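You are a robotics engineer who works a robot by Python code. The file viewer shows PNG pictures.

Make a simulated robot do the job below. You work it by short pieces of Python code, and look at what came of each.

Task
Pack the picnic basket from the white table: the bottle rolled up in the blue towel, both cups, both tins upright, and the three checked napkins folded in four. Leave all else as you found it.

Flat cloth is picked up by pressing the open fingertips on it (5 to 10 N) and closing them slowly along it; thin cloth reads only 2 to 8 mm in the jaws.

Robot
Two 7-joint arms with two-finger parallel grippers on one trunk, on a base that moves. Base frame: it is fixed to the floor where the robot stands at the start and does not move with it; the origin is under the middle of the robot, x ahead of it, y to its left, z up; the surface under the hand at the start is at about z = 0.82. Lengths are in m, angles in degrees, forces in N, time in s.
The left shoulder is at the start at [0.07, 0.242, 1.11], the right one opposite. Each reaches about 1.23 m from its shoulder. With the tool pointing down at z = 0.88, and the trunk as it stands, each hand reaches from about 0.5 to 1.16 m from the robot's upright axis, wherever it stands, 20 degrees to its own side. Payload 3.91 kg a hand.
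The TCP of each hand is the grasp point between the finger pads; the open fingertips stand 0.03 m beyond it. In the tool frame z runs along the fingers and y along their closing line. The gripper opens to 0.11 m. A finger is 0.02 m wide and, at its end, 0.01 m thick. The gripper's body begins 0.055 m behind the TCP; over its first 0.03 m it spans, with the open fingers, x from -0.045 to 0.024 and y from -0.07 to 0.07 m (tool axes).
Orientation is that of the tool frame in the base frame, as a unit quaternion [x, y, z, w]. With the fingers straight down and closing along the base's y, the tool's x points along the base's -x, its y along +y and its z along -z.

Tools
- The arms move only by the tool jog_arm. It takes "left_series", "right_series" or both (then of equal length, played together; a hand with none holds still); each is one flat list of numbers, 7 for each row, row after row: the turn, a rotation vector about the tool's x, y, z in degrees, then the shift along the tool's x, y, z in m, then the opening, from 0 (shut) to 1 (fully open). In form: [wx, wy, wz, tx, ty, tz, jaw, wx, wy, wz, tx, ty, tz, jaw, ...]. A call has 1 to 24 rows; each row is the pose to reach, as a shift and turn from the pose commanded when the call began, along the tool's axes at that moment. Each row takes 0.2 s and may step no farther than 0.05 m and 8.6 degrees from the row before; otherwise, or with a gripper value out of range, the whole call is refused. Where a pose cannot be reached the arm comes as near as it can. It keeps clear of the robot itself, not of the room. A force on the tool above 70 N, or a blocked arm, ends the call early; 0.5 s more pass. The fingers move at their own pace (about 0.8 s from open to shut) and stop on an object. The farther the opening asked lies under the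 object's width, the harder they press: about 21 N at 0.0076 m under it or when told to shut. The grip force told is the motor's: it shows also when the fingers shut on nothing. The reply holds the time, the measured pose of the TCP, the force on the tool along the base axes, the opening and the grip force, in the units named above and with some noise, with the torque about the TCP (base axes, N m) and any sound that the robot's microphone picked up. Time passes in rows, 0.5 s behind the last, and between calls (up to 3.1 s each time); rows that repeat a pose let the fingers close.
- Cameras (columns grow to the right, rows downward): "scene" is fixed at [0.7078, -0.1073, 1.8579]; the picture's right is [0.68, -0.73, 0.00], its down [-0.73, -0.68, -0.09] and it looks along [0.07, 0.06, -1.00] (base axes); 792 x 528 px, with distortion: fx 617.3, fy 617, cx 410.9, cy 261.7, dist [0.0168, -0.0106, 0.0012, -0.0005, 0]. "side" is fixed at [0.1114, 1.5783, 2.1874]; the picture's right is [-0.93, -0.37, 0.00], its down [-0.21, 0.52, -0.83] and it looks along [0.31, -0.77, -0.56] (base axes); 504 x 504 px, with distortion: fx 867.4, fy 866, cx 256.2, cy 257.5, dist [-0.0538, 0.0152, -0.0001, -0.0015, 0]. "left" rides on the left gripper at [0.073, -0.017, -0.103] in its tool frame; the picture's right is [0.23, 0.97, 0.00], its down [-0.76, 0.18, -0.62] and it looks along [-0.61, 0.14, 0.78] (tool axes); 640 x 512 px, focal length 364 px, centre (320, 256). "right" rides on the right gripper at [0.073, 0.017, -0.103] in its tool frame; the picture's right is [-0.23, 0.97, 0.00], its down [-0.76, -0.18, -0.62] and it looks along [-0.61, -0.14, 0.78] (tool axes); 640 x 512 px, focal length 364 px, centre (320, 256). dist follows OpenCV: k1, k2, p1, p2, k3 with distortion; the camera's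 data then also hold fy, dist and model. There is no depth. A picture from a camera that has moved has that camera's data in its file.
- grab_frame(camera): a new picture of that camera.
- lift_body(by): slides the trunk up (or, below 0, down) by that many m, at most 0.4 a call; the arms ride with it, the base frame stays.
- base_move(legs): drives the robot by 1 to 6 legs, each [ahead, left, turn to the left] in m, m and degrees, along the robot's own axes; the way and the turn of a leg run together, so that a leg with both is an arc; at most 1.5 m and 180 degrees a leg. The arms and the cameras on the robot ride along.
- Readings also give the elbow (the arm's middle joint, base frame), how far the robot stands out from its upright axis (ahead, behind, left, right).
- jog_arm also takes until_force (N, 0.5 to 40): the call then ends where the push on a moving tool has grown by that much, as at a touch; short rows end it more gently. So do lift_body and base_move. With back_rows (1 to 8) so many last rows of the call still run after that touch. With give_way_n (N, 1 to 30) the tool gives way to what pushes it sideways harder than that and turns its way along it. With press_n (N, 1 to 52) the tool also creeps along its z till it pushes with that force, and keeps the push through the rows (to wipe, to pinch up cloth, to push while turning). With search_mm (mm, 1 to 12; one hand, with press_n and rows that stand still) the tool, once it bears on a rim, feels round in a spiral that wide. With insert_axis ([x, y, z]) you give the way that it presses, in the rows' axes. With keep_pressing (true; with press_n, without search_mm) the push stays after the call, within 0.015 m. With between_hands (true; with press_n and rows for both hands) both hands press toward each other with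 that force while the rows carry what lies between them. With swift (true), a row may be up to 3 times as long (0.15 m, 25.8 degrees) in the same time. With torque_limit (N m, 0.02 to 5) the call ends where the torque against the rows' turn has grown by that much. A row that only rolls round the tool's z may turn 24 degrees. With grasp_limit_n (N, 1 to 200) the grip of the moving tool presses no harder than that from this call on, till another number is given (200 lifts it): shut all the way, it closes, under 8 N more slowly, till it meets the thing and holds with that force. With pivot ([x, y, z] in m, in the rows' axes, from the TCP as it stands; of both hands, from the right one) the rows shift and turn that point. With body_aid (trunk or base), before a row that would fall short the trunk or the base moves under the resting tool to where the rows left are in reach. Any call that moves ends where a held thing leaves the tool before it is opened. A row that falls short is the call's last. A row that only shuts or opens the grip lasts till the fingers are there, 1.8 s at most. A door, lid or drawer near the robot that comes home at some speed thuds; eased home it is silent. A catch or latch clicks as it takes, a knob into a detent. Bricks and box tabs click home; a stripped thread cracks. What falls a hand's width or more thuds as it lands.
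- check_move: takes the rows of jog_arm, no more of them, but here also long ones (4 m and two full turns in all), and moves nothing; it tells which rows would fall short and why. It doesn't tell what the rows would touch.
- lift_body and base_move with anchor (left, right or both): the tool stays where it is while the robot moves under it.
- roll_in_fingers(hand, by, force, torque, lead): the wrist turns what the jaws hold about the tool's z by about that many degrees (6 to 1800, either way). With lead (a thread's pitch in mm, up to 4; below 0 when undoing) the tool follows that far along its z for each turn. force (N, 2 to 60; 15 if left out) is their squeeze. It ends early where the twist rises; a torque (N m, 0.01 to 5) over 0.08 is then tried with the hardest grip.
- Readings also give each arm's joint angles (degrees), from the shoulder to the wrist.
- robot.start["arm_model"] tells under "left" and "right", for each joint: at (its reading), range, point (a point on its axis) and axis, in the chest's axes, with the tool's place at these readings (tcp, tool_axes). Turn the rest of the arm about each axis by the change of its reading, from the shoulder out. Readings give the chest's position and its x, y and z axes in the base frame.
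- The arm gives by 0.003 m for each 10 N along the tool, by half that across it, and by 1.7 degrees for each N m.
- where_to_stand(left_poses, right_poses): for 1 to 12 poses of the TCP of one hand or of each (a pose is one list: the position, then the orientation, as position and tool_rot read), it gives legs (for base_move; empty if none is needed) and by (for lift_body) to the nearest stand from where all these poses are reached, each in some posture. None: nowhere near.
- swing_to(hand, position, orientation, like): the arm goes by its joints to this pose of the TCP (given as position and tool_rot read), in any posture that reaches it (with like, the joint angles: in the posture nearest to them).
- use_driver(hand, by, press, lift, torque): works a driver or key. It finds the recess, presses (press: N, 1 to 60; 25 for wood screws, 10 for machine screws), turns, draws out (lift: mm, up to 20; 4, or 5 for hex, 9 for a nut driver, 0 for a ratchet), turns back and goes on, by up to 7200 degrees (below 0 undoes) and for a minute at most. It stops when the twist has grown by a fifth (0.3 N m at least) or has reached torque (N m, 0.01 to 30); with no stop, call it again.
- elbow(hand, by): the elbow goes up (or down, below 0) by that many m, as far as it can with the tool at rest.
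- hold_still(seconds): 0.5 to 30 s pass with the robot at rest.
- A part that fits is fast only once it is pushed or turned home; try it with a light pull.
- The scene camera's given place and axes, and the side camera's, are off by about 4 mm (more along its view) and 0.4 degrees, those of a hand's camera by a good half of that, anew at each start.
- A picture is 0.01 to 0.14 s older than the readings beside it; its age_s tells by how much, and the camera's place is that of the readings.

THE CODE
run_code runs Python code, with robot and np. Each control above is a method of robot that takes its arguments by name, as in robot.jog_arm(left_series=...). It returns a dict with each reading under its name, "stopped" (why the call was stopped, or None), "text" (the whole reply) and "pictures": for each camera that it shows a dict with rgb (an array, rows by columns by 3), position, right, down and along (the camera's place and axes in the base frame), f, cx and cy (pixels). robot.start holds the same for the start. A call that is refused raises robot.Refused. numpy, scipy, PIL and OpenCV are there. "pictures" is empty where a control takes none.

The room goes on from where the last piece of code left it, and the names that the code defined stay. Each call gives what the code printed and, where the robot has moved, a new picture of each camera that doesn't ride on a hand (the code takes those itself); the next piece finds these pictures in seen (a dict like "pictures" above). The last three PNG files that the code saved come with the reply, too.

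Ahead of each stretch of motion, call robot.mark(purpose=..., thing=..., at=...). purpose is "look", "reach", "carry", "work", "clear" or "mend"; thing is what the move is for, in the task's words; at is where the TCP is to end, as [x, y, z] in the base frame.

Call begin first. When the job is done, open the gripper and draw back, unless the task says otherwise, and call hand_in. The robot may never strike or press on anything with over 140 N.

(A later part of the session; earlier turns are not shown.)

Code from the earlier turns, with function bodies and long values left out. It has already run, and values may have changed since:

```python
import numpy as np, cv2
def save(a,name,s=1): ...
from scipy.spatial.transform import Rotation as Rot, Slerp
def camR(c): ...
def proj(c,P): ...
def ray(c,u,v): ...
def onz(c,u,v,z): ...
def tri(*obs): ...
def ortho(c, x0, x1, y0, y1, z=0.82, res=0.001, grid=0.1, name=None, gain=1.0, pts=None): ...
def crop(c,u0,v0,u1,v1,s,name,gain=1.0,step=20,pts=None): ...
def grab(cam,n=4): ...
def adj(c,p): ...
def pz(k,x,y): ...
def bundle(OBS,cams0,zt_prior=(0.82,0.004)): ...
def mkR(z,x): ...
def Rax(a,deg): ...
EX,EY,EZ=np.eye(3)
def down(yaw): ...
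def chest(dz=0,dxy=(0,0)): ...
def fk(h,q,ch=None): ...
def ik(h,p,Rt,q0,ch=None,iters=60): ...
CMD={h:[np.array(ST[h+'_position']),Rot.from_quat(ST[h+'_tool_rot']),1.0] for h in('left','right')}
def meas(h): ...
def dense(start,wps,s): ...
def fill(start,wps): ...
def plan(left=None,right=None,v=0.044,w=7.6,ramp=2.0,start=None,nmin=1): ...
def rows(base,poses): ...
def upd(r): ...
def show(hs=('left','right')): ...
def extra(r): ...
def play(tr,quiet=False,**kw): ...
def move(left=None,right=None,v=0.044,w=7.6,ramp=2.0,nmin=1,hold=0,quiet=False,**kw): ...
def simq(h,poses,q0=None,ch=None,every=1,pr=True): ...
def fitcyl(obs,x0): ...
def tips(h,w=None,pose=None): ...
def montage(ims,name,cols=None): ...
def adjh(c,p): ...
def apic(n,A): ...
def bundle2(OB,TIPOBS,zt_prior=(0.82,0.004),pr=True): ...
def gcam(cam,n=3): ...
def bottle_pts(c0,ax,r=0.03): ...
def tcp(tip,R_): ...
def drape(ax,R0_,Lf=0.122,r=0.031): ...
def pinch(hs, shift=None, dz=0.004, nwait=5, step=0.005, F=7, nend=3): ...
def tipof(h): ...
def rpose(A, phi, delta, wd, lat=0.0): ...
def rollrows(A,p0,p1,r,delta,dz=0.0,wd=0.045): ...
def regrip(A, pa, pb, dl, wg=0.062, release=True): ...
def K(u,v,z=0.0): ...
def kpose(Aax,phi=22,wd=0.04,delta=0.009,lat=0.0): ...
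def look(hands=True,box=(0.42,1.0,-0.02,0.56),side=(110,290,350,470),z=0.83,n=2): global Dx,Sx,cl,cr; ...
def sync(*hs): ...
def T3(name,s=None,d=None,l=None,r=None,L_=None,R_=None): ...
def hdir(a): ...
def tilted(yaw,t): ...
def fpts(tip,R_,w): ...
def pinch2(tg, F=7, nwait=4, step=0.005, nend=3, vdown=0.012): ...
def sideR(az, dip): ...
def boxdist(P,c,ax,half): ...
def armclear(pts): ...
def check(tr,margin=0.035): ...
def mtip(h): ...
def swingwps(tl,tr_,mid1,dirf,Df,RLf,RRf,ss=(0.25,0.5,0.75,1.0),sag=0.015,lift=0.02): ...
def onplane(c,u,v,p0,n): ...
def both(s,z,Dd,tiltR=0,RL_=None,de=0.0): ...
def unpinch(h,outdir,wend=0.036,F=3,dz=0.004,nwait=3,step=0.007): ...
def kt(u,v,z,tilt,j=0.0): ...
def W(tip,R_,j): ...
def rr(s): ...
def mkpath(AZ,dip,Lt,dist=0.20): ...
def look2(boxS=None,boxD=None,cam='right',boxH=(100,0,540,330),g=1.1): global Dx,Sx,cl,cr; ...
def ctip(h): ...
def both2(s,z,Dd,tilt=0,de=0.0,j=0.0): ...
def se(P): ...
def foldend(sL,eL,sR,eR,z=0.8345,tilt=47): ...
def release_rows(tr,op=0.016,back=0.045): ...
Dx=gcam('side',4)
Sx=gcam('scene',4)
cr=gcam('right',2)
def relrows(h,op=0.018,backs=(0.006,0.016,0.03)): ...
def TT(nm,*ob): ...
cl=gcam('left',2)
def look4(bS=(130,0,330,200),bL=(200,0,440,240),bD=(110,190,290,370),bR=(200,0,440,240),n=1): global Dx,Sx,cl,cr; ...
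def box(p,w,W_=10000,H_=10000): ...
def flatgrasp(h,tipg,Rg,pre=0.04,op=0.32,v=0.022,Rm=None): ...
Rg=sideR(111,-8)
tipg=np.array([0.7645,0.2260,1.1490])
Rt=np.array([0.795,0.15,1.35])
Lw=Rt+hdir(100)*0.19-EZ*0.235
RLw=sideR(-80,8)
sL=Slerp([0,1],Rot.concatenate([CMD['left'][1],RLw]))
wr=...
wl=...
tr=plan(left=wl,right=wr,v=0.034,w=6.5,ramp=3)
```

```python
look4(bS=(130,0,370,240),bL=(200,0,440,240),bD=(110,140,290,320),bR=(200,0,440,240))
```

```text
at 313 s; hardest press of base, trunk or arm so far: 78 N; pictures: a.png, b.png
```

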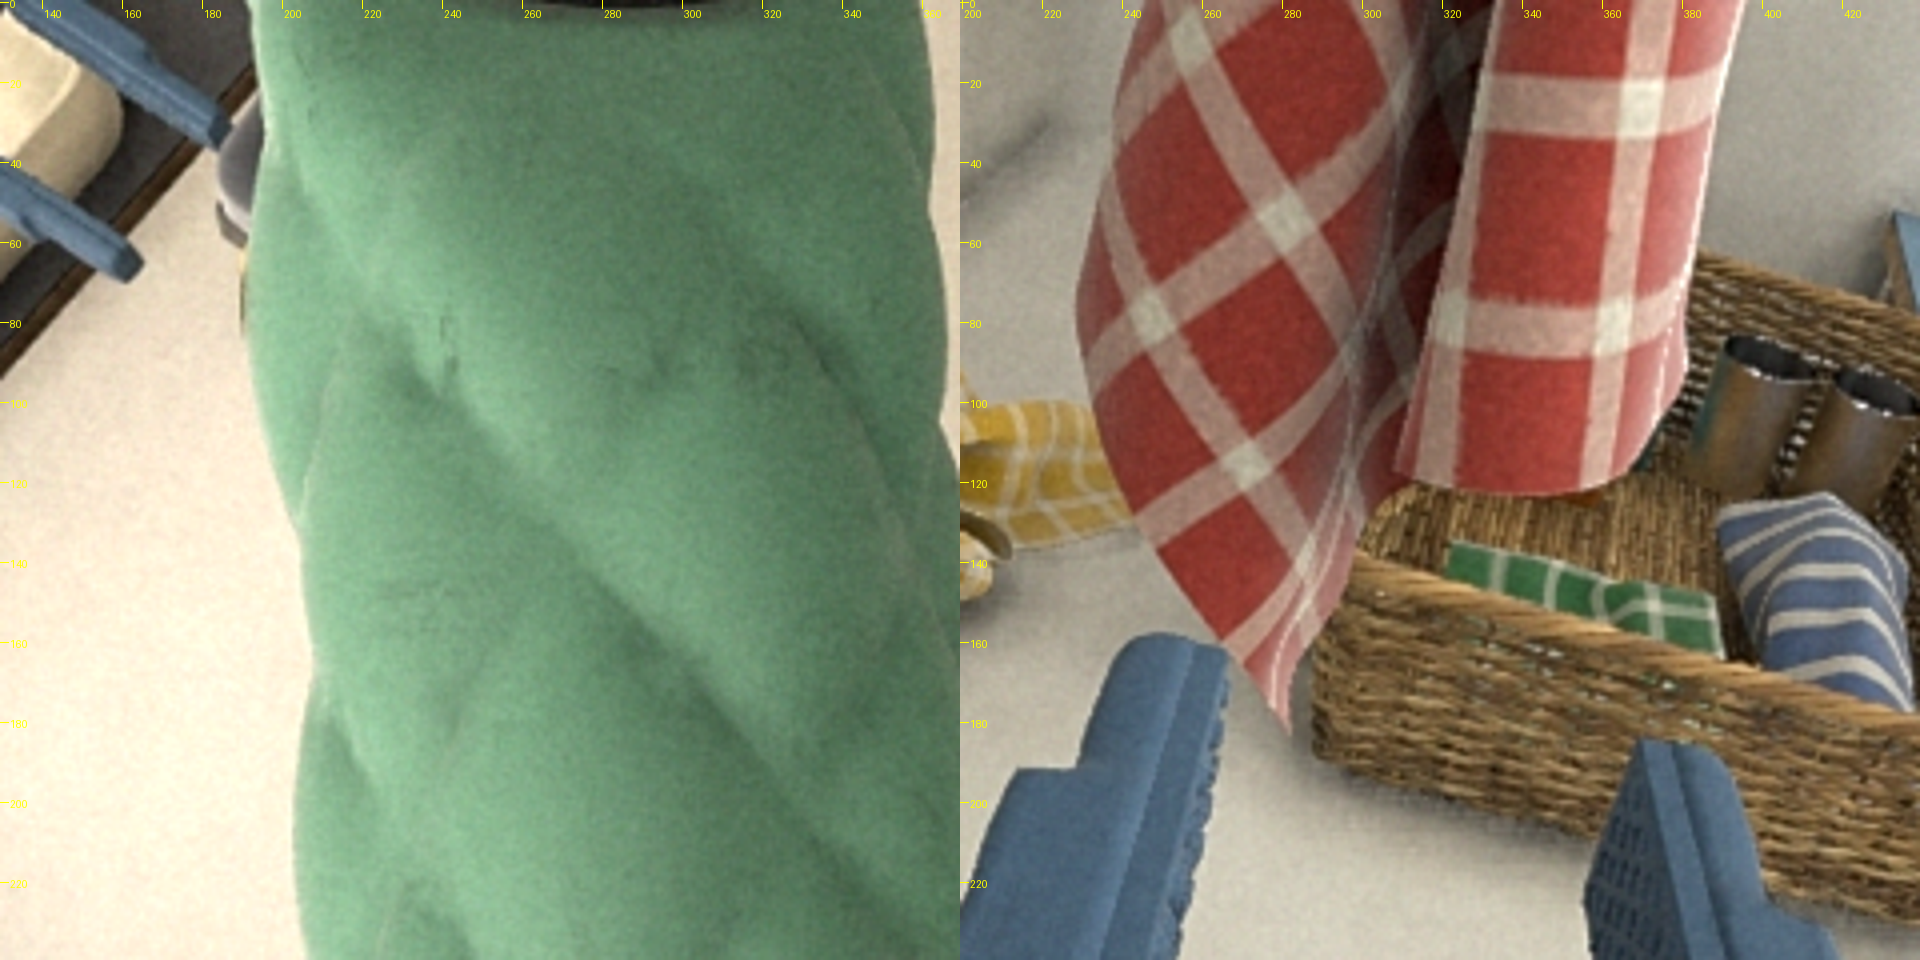

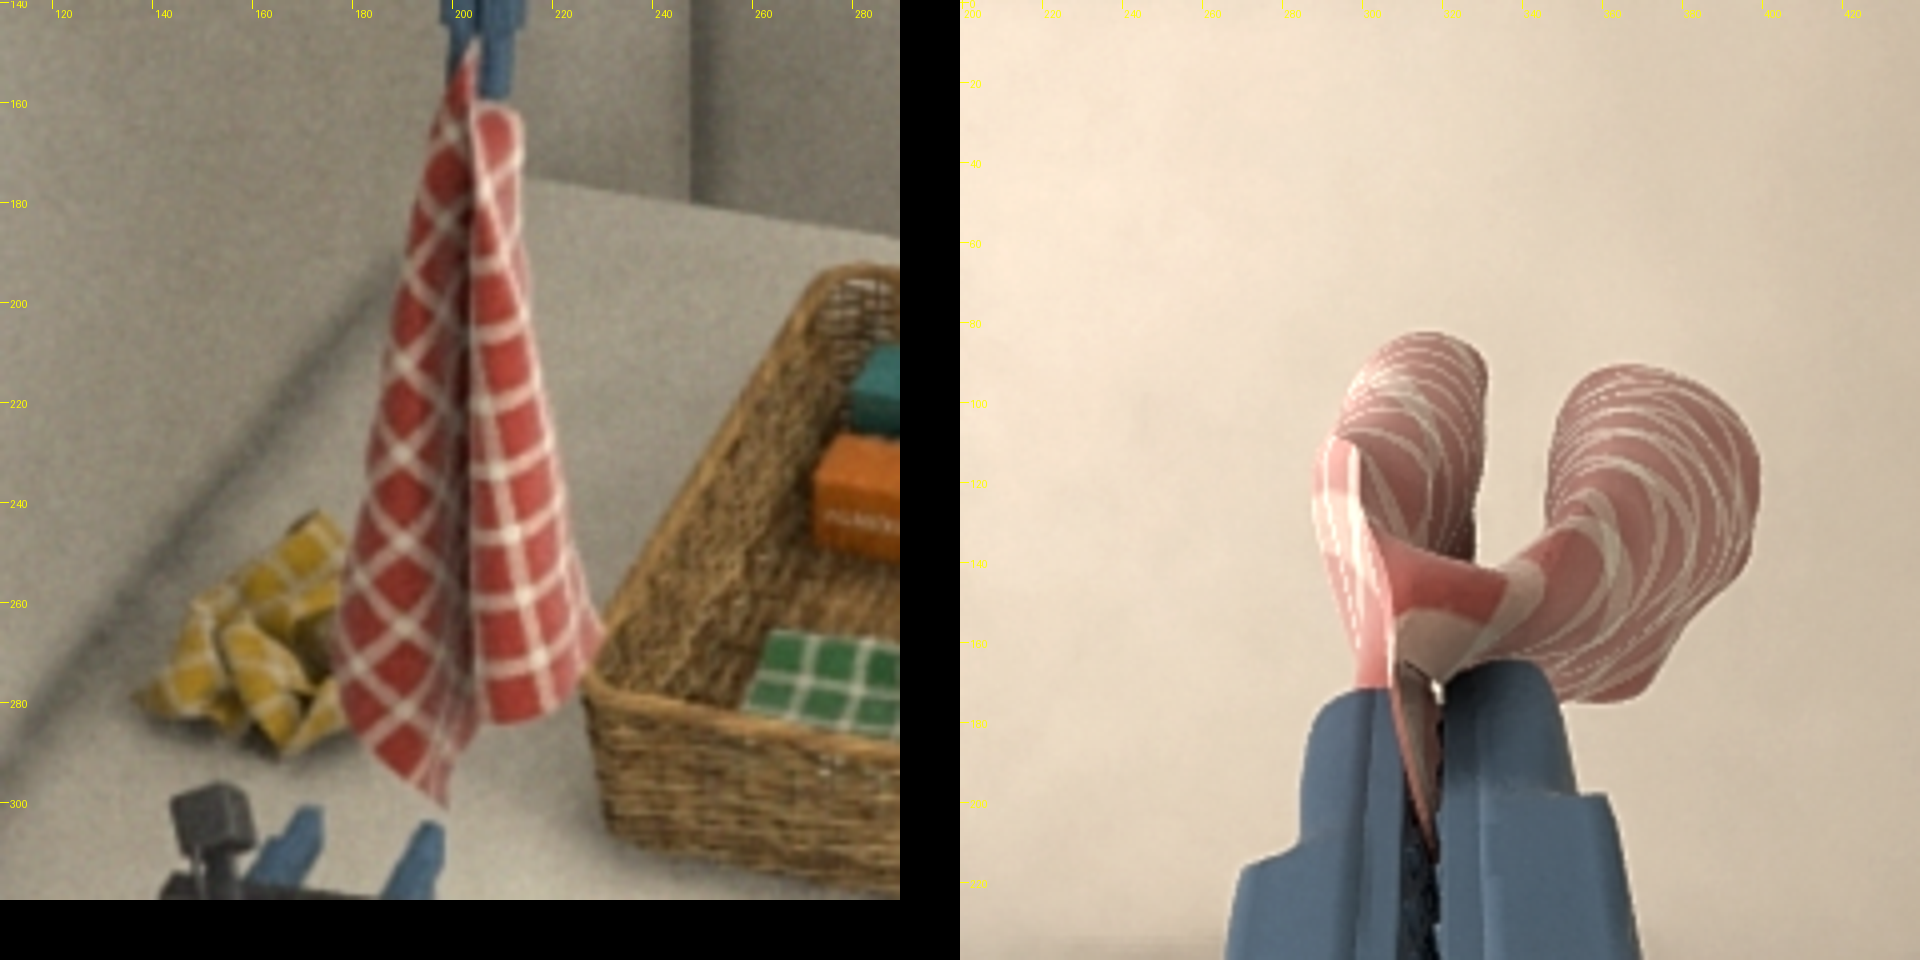

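```python
look4(bS=(130,0,370,240),bL=(220,0,400,190),bD=(165,230,245,310),bR=(280,70,410,190),n=1)
```

```text
at 315 s; hardest press of base, trunk or arm so far: 78 N; pictures: a.png, b.png
```

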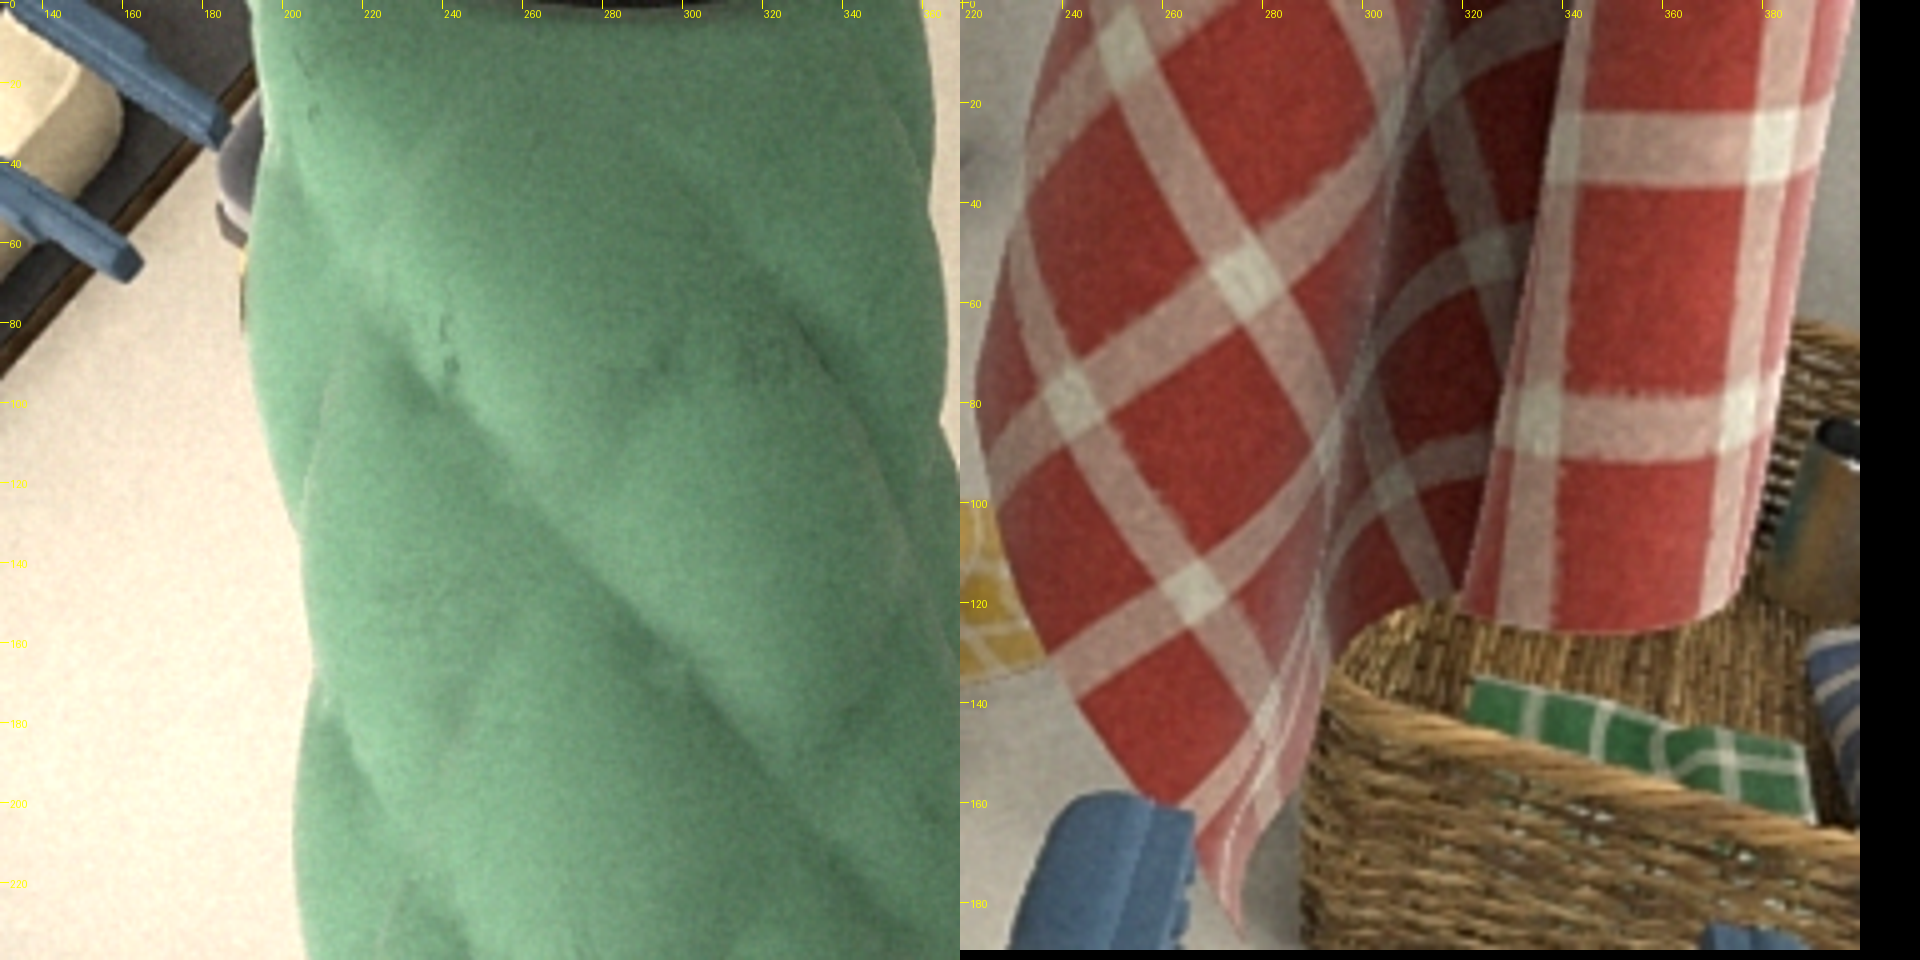

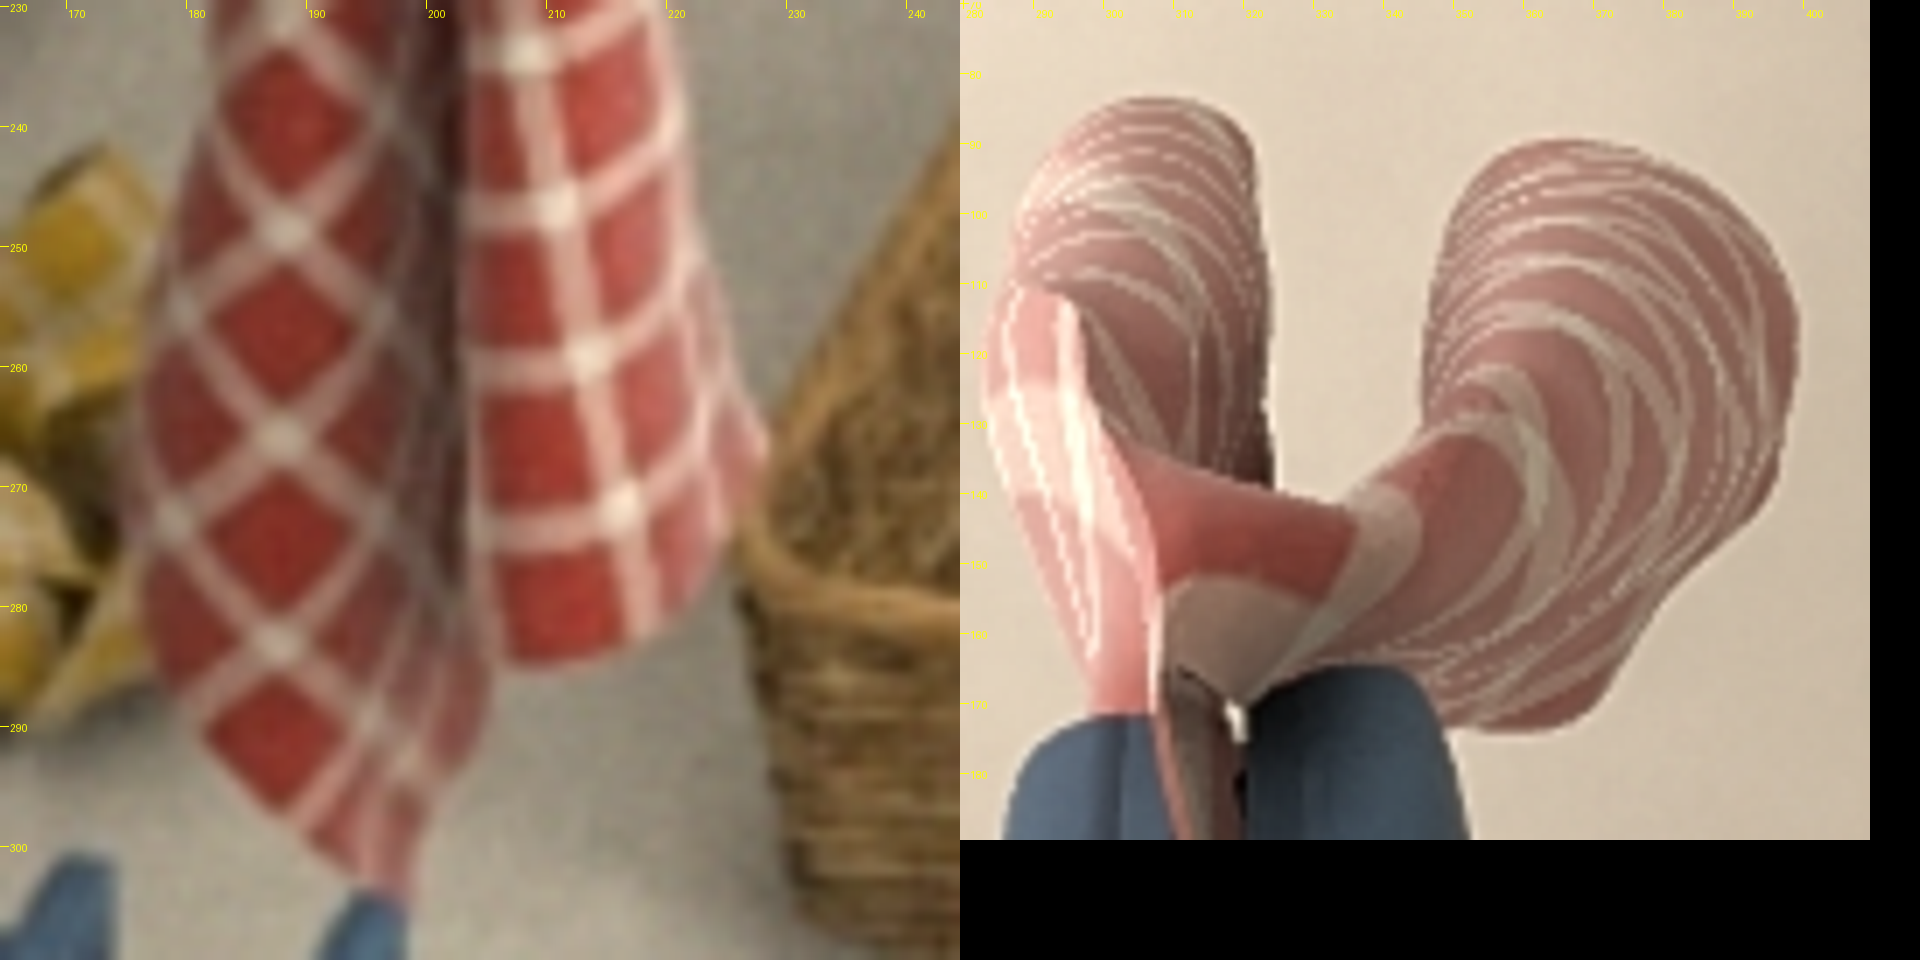

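```python
Pa=T3('a bot',d=(205,284.5),l=(333,125))
Pb=T3('b bot',d=(218,282),l=(371,121))
Pa1=T3('a x1',d=(204.5,274),l=(335,85))
Pb1=T3('b x1',d=(216,271.5),l=(375,83))
Pb2=T3('b x2',d=(213.3,259.5),l=(382,29))
T3('bottom corner',d=(198,304),l=(276,187))
def along(c,px,P0,dist):
    o=np.array(c['position']); d=ray(c,*px); d=d/np.linalg.norm(d); t0=(P0-o)@d; h2=dist**2-np.sum((o+d*t0-P0)**2)
    return [o+d*(t0+s*np.sqrt(max(h2,0))) for s in(-1,1)]
for c_ in along(Dx,(223.5,275),Pb,0.0293):
    print('c',c_,np.linalg.norm(c_-mtip('right')),proj(cl,c_),proj(cr,c_))
    for k in along(Dx,(228.3,266.5),c_,0.0293): print('   R4',k,np.linalg.norm(k-mtip('right')),proj(cl,k),proj(cr,k))
print(mtip('right'),np.linalg.norm(Pb-mtip('right')),np.linalg.norm(Pa-mtip('right')))
```

```text
a bot [0.7677 0.2262 1.0904] [[0.1, 0.2], [-0.2, -0.8]]
b bot [0.7434 0.2124 1.0947] [[0.1, 0.1], [-0.1, -0.3]]
a x1 [0.7732 0.2163 1.1112] [[-0.1, -0.2], [0.3, 0.8]]
b x1 [0.7491 0.2084 1.1181] [[0.1, 0.1], [-0.2, -0.5]]
b x2 [0.7551 0.208  1.1479] [[-0.0, -0.1], [0.1, 0.4]]
bottom corner [0.8052 0.1894 0.9993] [[0.0, 0.7], [0.1, -1.9]]
c [0.7285 0.2159 1.1197] 0.2497382115787879 [405.0544  94.1006] [268.6359  86.7593]
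   R4 [0.7162 0.2179 1.1462] 0.22974268834029585 [442.6576  57.6974] [248.9516  81.6589]
   R4 [0.73   0.1868 1.1224] 0.24069456362909947 [406.0147  73.8066] [271.9112 118.6736]
c [0.7434 0.1831 1.094 ] 0.26461065689979607 [374.4027 105.02  ] [289.8915 122.7593]
   R4 [0.7311 0.1843 1.1205] 0.24184906116950985 [403.5757  74.8789] [273.5651 121.34  ]
   R4 [0.7446 0.154  1.0973] 0.2590412552713598 [377.7745  86.2217] [292.1609 151.3195]
[0.793  0.1498 1.3518] 0.2691774574982448 0.2734624734199088
at 315 s; hardest press of base, trunk or arm so far: 78 N; pictures: none, as the robot has not moved
```

```python
R4=np.array([0.7446,0.154,1.0973]); ROT=-148
r0=ctip('right'); RR0=CMD['right'][1]; Rt=np.array([0.755,0.175,1.365])
R4e=Rt+Rax(EZ,ROT).apply(R4-mtip('right')); print(R4e)
Lw=R4e+EZ*0.022-hdir(-62)*0.075; RLw=sideR(-62,8); l0=ctip('left'); sL=Slerp([0,1],Rot.concatenate([CMD['left'][1],RLw])); print(Lw)
ss=(0.2,0.4,0.6,0.8,1.0)
wr=[W(r0+(Rt-r0)*s,Rax(EZ,ROT*s)*RR0,0.0) for s in ss]
wl=[W(l0+(Lw-l0)*s**2.2,sL(s),0.36) for s in ss]
tr=plan(left=wl,right=wr,ramp=4,w=7.6)
check(tr); simq('left',tr['left'],every=6); simq('right',tr['right'],every=4)
```

```text
[0.7982 0.1971 1.1105]
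[0.763  0.2633 1.1325]
24 rows; every row is in reach  [left: clear 0.148 from tray at row 0, lowest elbow 1.14, end q[ 109.   73. -106.  114.  -15.   23.  -70.]] [right: clear 0.159 from table at row 0, lowest elbow 1.49, end q[ 156.  -14. -144.   66.  -23.   85.   88.]]
0 [0.757 0.366 1.119] e0.0000 [ 103.   72. -102.  101.   -6.   52.  -84.] el [0.27 0.75 1.14] wr [0.72 0.55 1.15]
6 [0.755 0.363 1.12 ] e0.0001 [ 104.   74. -102.  103.   -8.   47.  -82.] el [0.25 0.76 1.14] wr [0.71 0.54 1.15]
12 [0.752 0.345 1.124] e0.0001 [ 105.   74. -103.  107.   -9.   38.  -79.] el [0.25 0.76 1.14] wr [0.69 0.52 1.15]
18 [0.75  0.312 1.131] e0.0000 [ 107.   74. -104.  112.  -13.   28.  -74.] el [0.25 0.76 1.15] wr [0.67 0.48 1.16]
23 [0.749 0.29  1.137] e0.0000 [ 109.   73. -106.  114.  -15.   23.  -70.] el [0.26 0.75 1.16] wr [0.66 0.46 1.16]
0 [0.796 0.14  1.378] e0.0000 [ 137.    7. -120.   65.  -23.   82.  -53.] el [ 0.45 -0.27  1.49] wr [0.81 0.08 1.56]
4 [0.787 0.144 1.38 ] e0.0000 [ 143.    7. -126.   70.  -22.   73.  -33.] el [ 0.41 -0.27  1.53] wr [0.77 0.08 1.56]
8 [0.774 0.151 1.383] e0.0000 [ 151.    2. -134.   75.  -20.   65.   -6.] el [ 0.36 -0.23  1.57] wr [0.73 0.1  1.56]
12 [0.763 0.16  1.386] e0.0000 [ 158.   -6. -143.   76.  -16.   64.   21.] el [ 0.3  -0.16  1.59] wr [0.7  0.14 1.56]
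16 [0.755 0.171 1.389] e0.0000 [ 158.   -9. -143.   73.  -22.   71.   53.] el [ 0.3  -0.12  1.59] wr [0.69 0.18 1.57]
20 [0.749 0.18  1.392] e0.0000 [ 156.  -13. -143.   68.  -24.   82.   81.] el [ 0.31 -0.09  1.57] wr [0.7  0.22 1.57]
23 [0.748 0.183 1.393] e0.0000 [ 156.  -14. -144.   66.  -23.   85.   88.] el [ 0.31 -0.08  1.57] wr [0.7  0.23 1.57]
at 315 s; hardest press of base, trunk or arm so far: 78 N; pictures: scene, side
```

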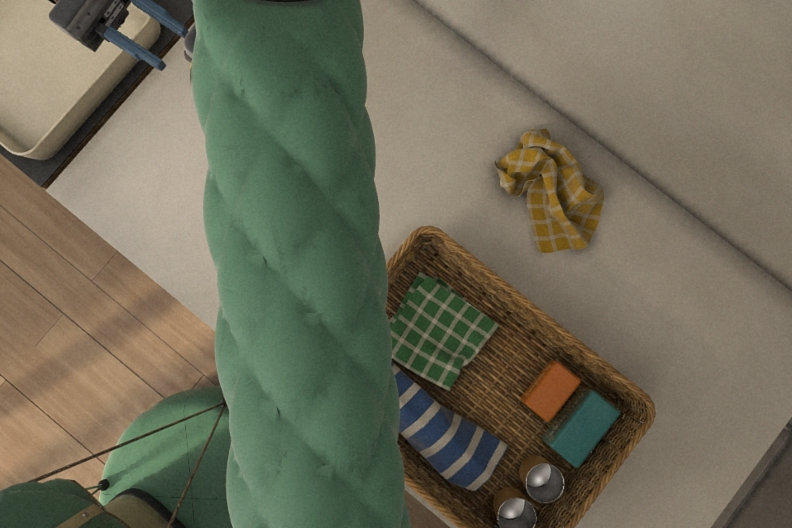

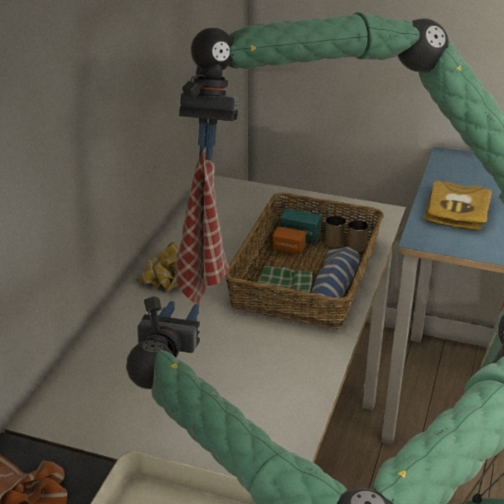

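```python
ROT=-153; Rt=np.array([0.785,0.16,1.36])
R4e=Rt+Rax(EZ,ROT).apply(R4-mtip('right')); print(R4e)
Lw=R4e+EZ*0.022-hdir(-68)*0.085; RLw=sideR(-68,8); sL=Slerp([0,1],Rot.concatenate([CMD['left'][1],RLw])); print(Lw)
wr=[W(r0+(Rt-r0)*s,Rax(EZ,ROT*s)*RR0,0.0) for s in ss]
wl=[W(l0+(Lw-l0)*s**2.2,sL(s),0.36) for s in ss]
tr=plan(left=wl,right=wr,ramp=3.5,w=7.7)
check(tr)
robot.mark(purpose='reach',thing='red checked napkin',at=list(map(float,tr['left'][-1][0])))
r=play(tr)
```

```text
[0.83   0.1782 1.1055]
[0.7982 0.257  1.1275]
24 rows; every row is in reach  [left: clear 0.148 from tray at row 0, lowest elbow 1.14, end q[ 105.   68. -103.  107.   -9.   31.  -77.]] [right: clear 0.159 from table at row 0, lowest elbow 1.49, end q[ 152.  -14. -144.   62.  -26.   88.   92.]]
t=320.7 rows=24 stopped=None :: left joints allow a turn about the tool's z of: [130.0, -280.0] | right joints allow a turn about the tool's z of: [80.0, -280.0] | hardest press of base, trunk or arm so far: 78 N | stops so far: 1
 left: p[0.7869 0.286  1.1299] dcmd[-0.1309  1.442  -1.8081]mm dR0.3 F[0.0, 1.1, -0.5] T[-0.07, -0.03, -0.05] w0.0398 g0.0 q[105.4, 69.0, -102.4, 107.8, -10.8, 30.9, -76.1] el[0.292, 0.734, 1.16]
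 right: p[0.7773 0.1679 1.3904] dcmd[-1.525  -0.2945  2.2092]mm dR0.4 F[-0.5, -0.2, -0.6] T[0.01, -0.08, 0.07] w0.0019 g21.4 q[145.4, -5.5, -125.6, 63.3, -44.2, 94.6, 101.8] el[0.392, -0.161, 1.536]
at 321 s; hardest press of base, trunk or arm so far: 78 N; pictures: scene, side
```

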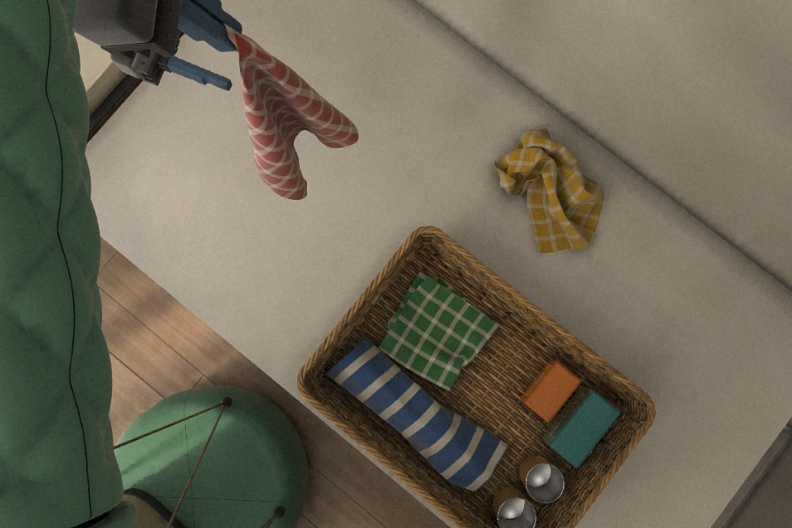

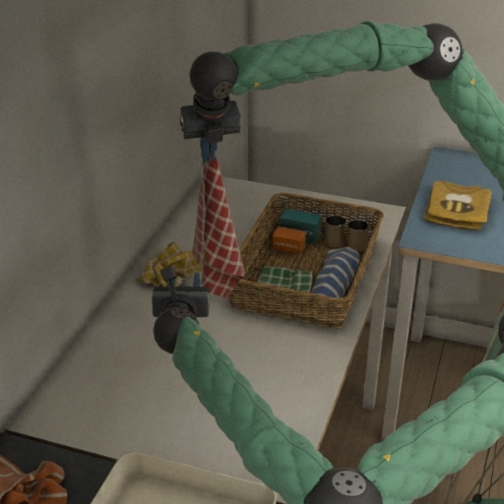

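```python
look4(bS=(200,0,400,200),bL=(210,0,430,220),bD=(140,210,250,320),bR=(240,50,420,230))
print([proj(c,R4e) for c in (Sx,cl,Dx,cr)])
```

```text
[array([305.2999,  96.7148]), array([312.8483, 135.0454]), array([188.1695, 260.9386]), array([292.5094, 148.2445])]
at 324 s; hardest press of base, trunk or arm so far: 78 N; pictures: a.png, b.png
```

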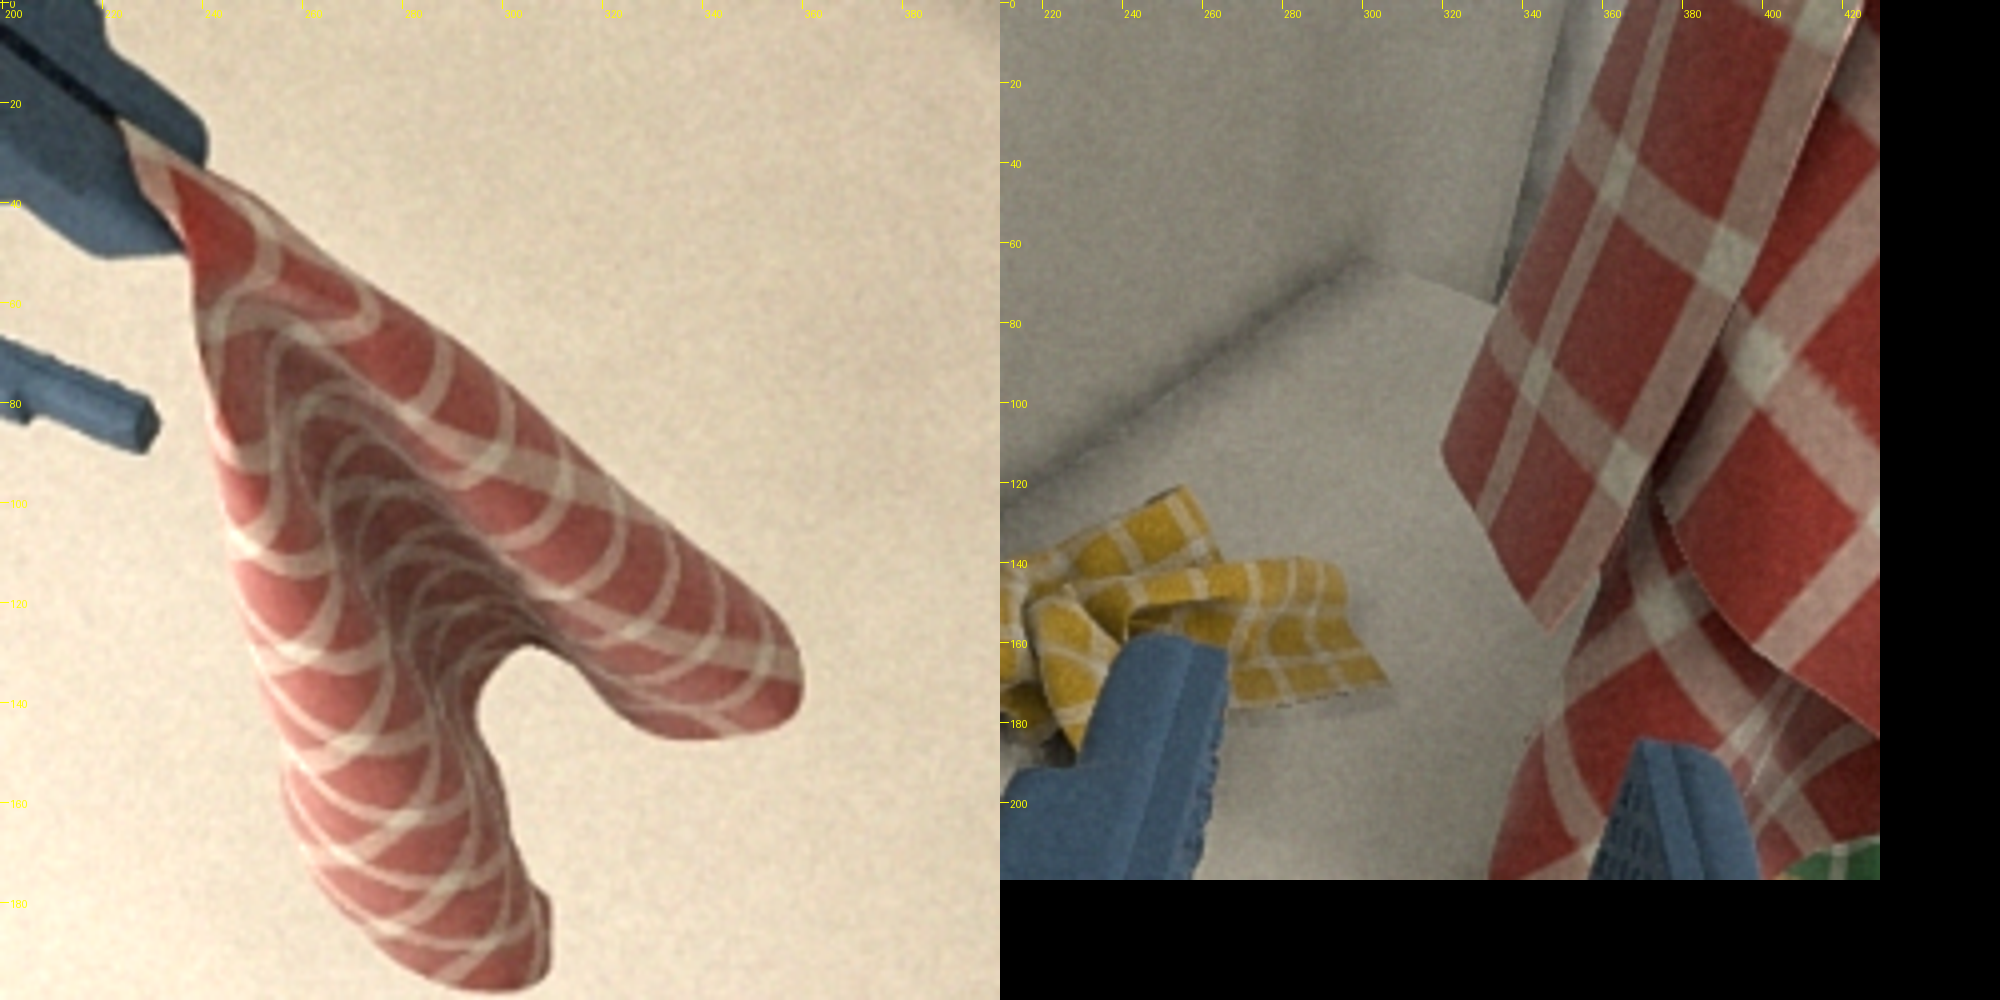

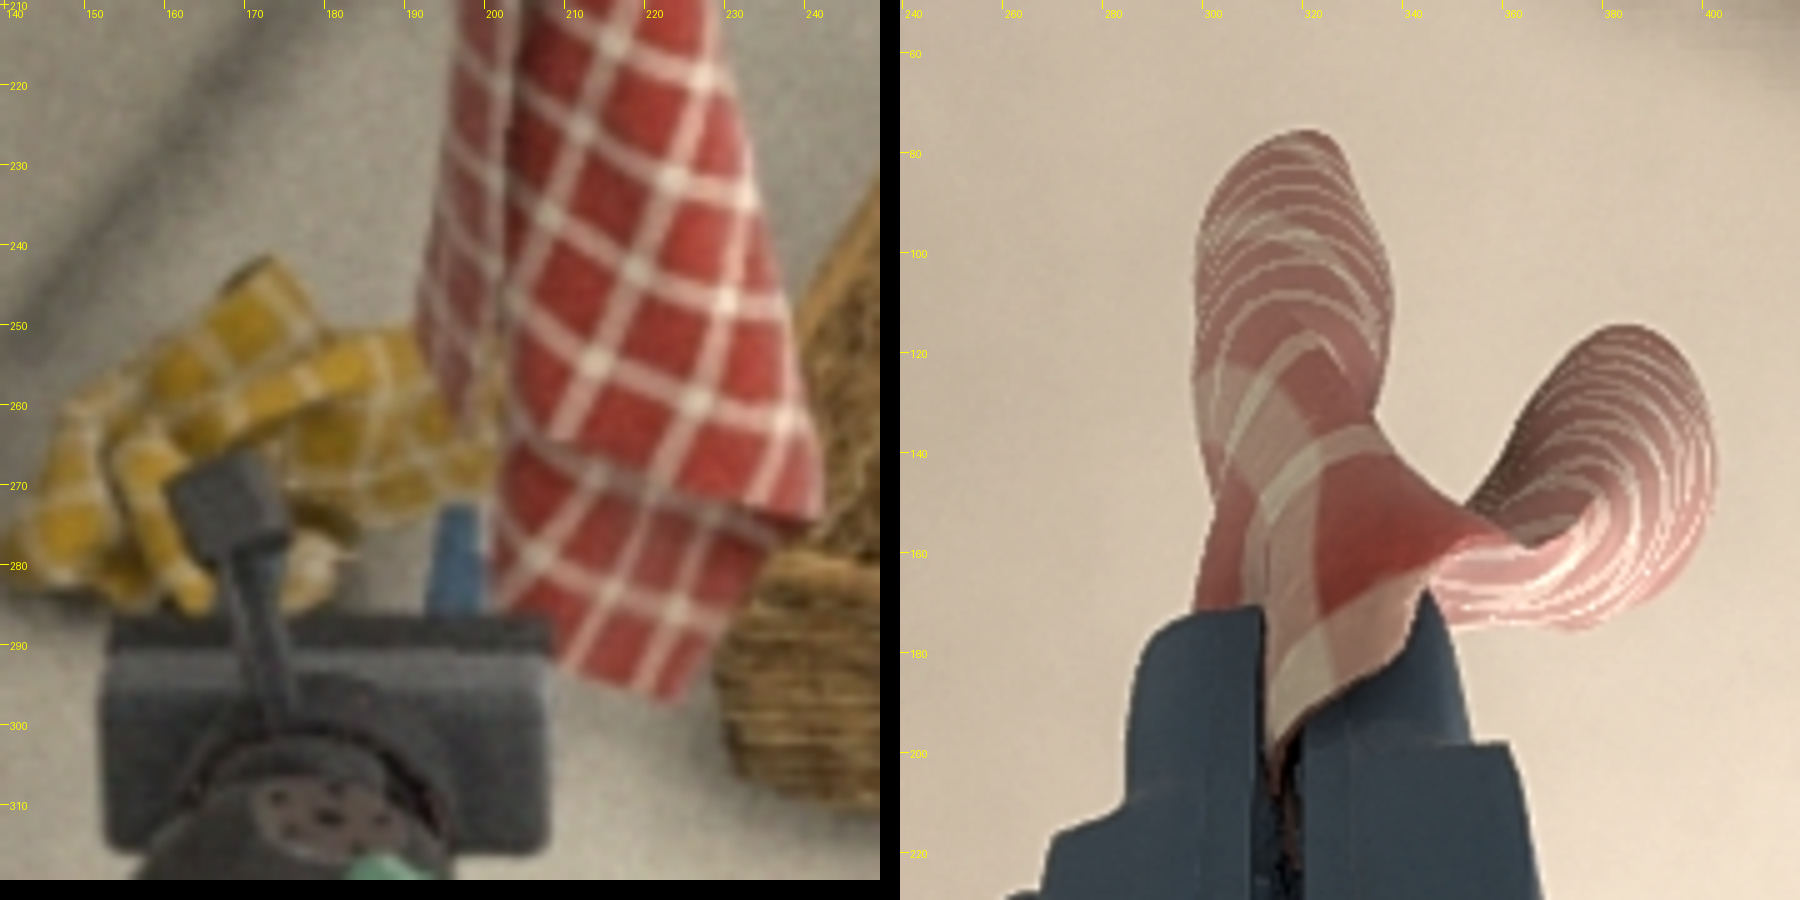

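```python
Sx=gcam('scene',1); Dx=gcam('side',1); cl=gcam('left',1); cr=gcam('right',1)
montage([crop(Dx,175,130,255,305,6,None,1.6,step=10),crop(Sx,205,10,375,205,5,None,1.45,step=10)],'a.png')
crop(cl,280,0,560,260,4,None,1.6,step=20).save('b.png')
crop(cr,270,60,420,220,6,None,1.15,step=10).save('c.png')
```

```text
at 325 s; hardest press of base, trunk or arm so far: 78 N; pictures: a.png, b.png, c.png
```

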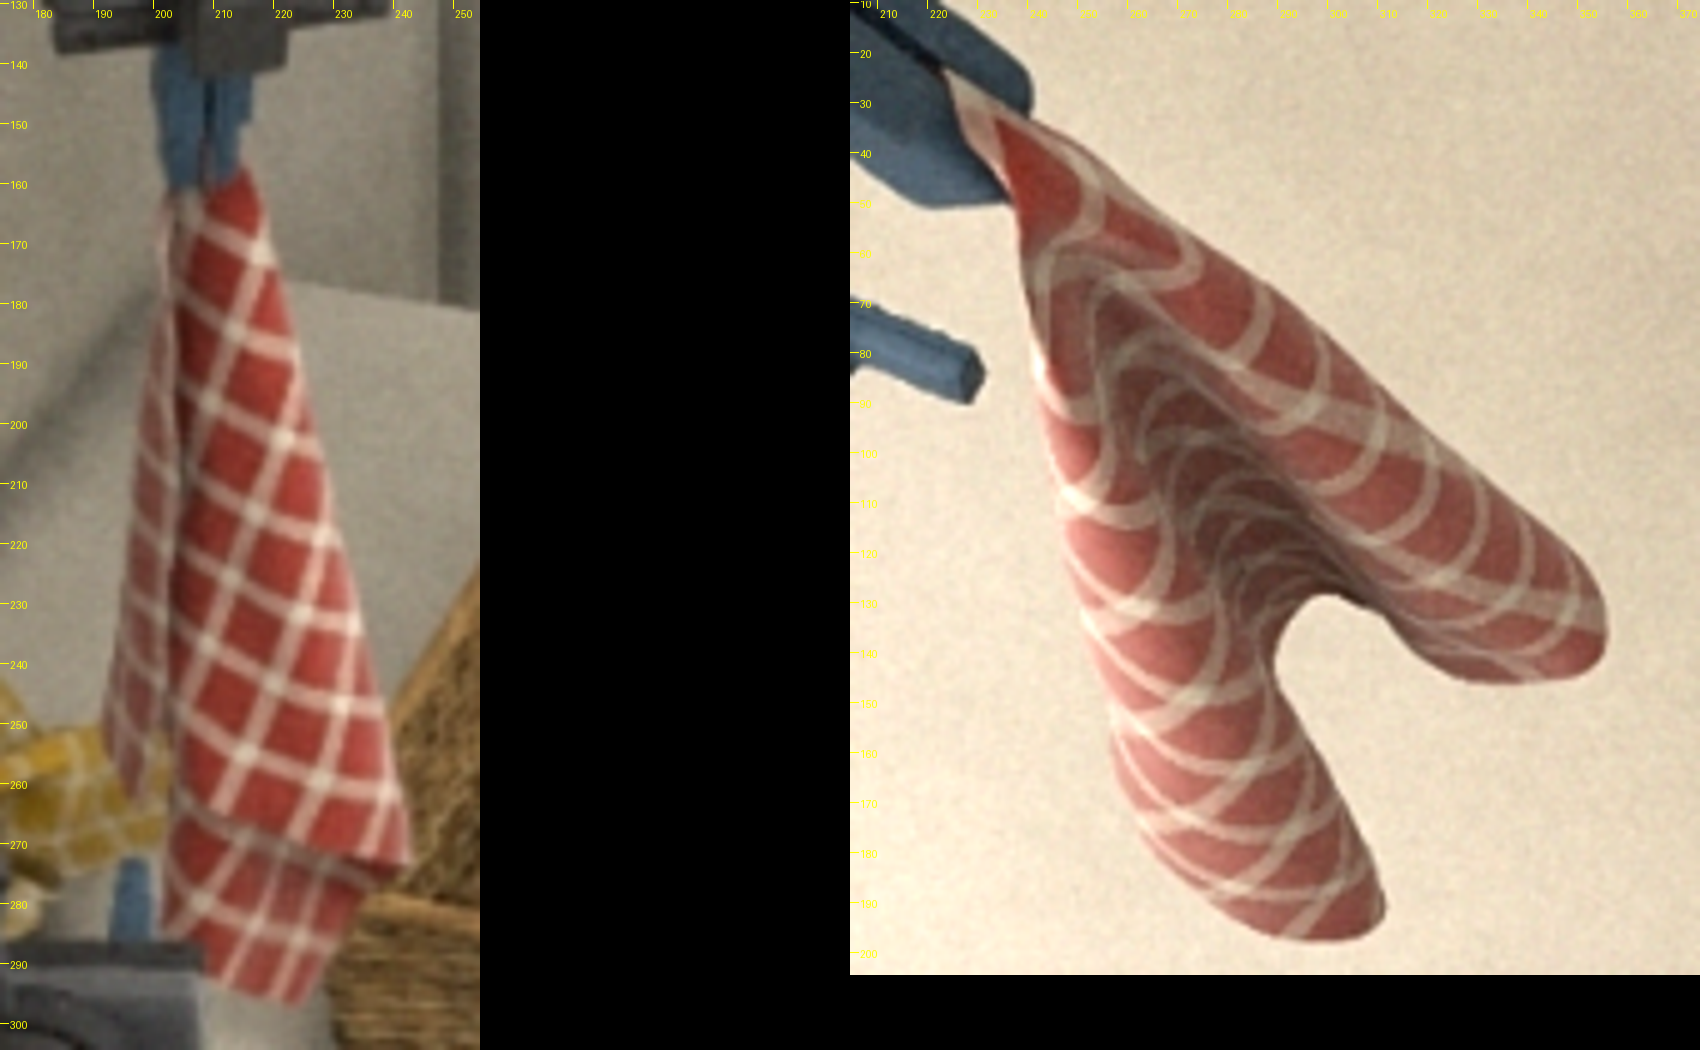

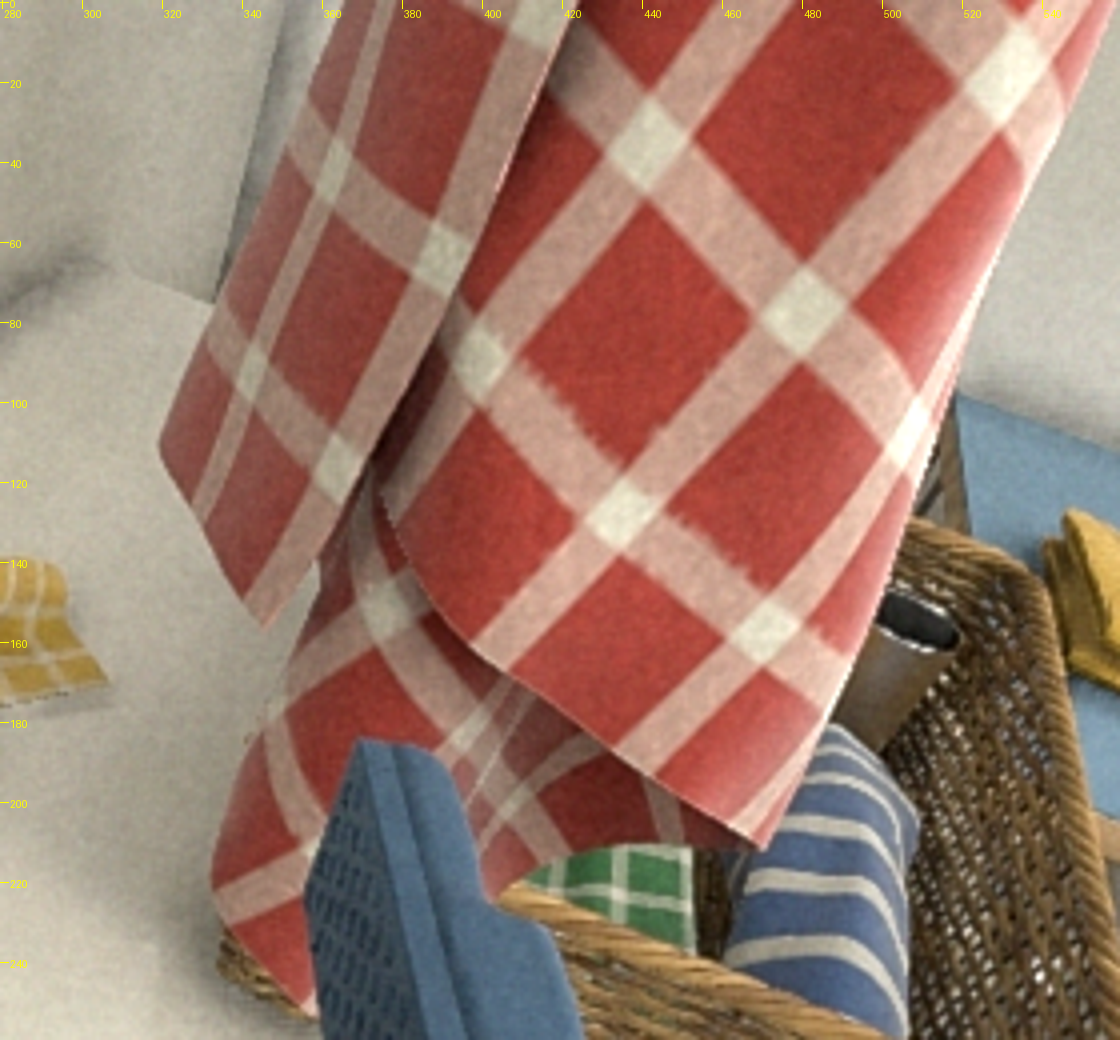

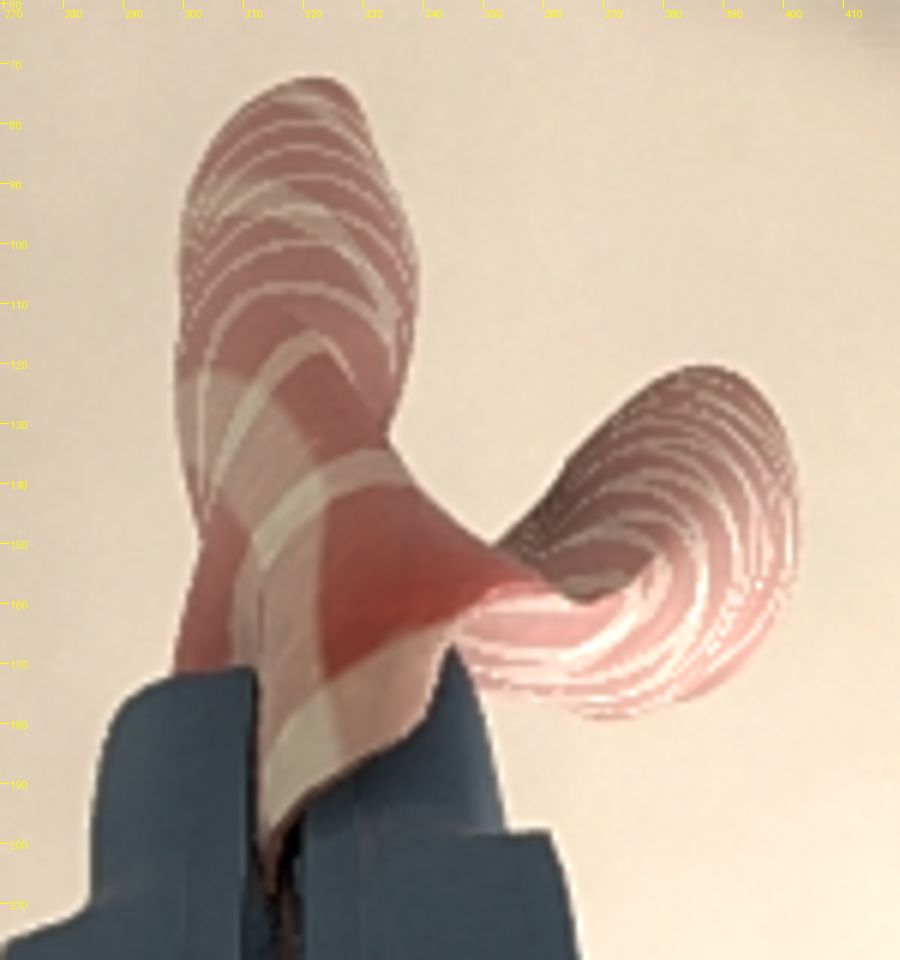

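```python
look4(bS=(200,0,400,200),bL=(300,60,410,170),bD=(175,225,225,275),bR=(240,50,420,230),n=2)
```

```text
at 325 s; hardest press of base, trunk or arm so far: 78 N; pictures: a.png, b.png
```

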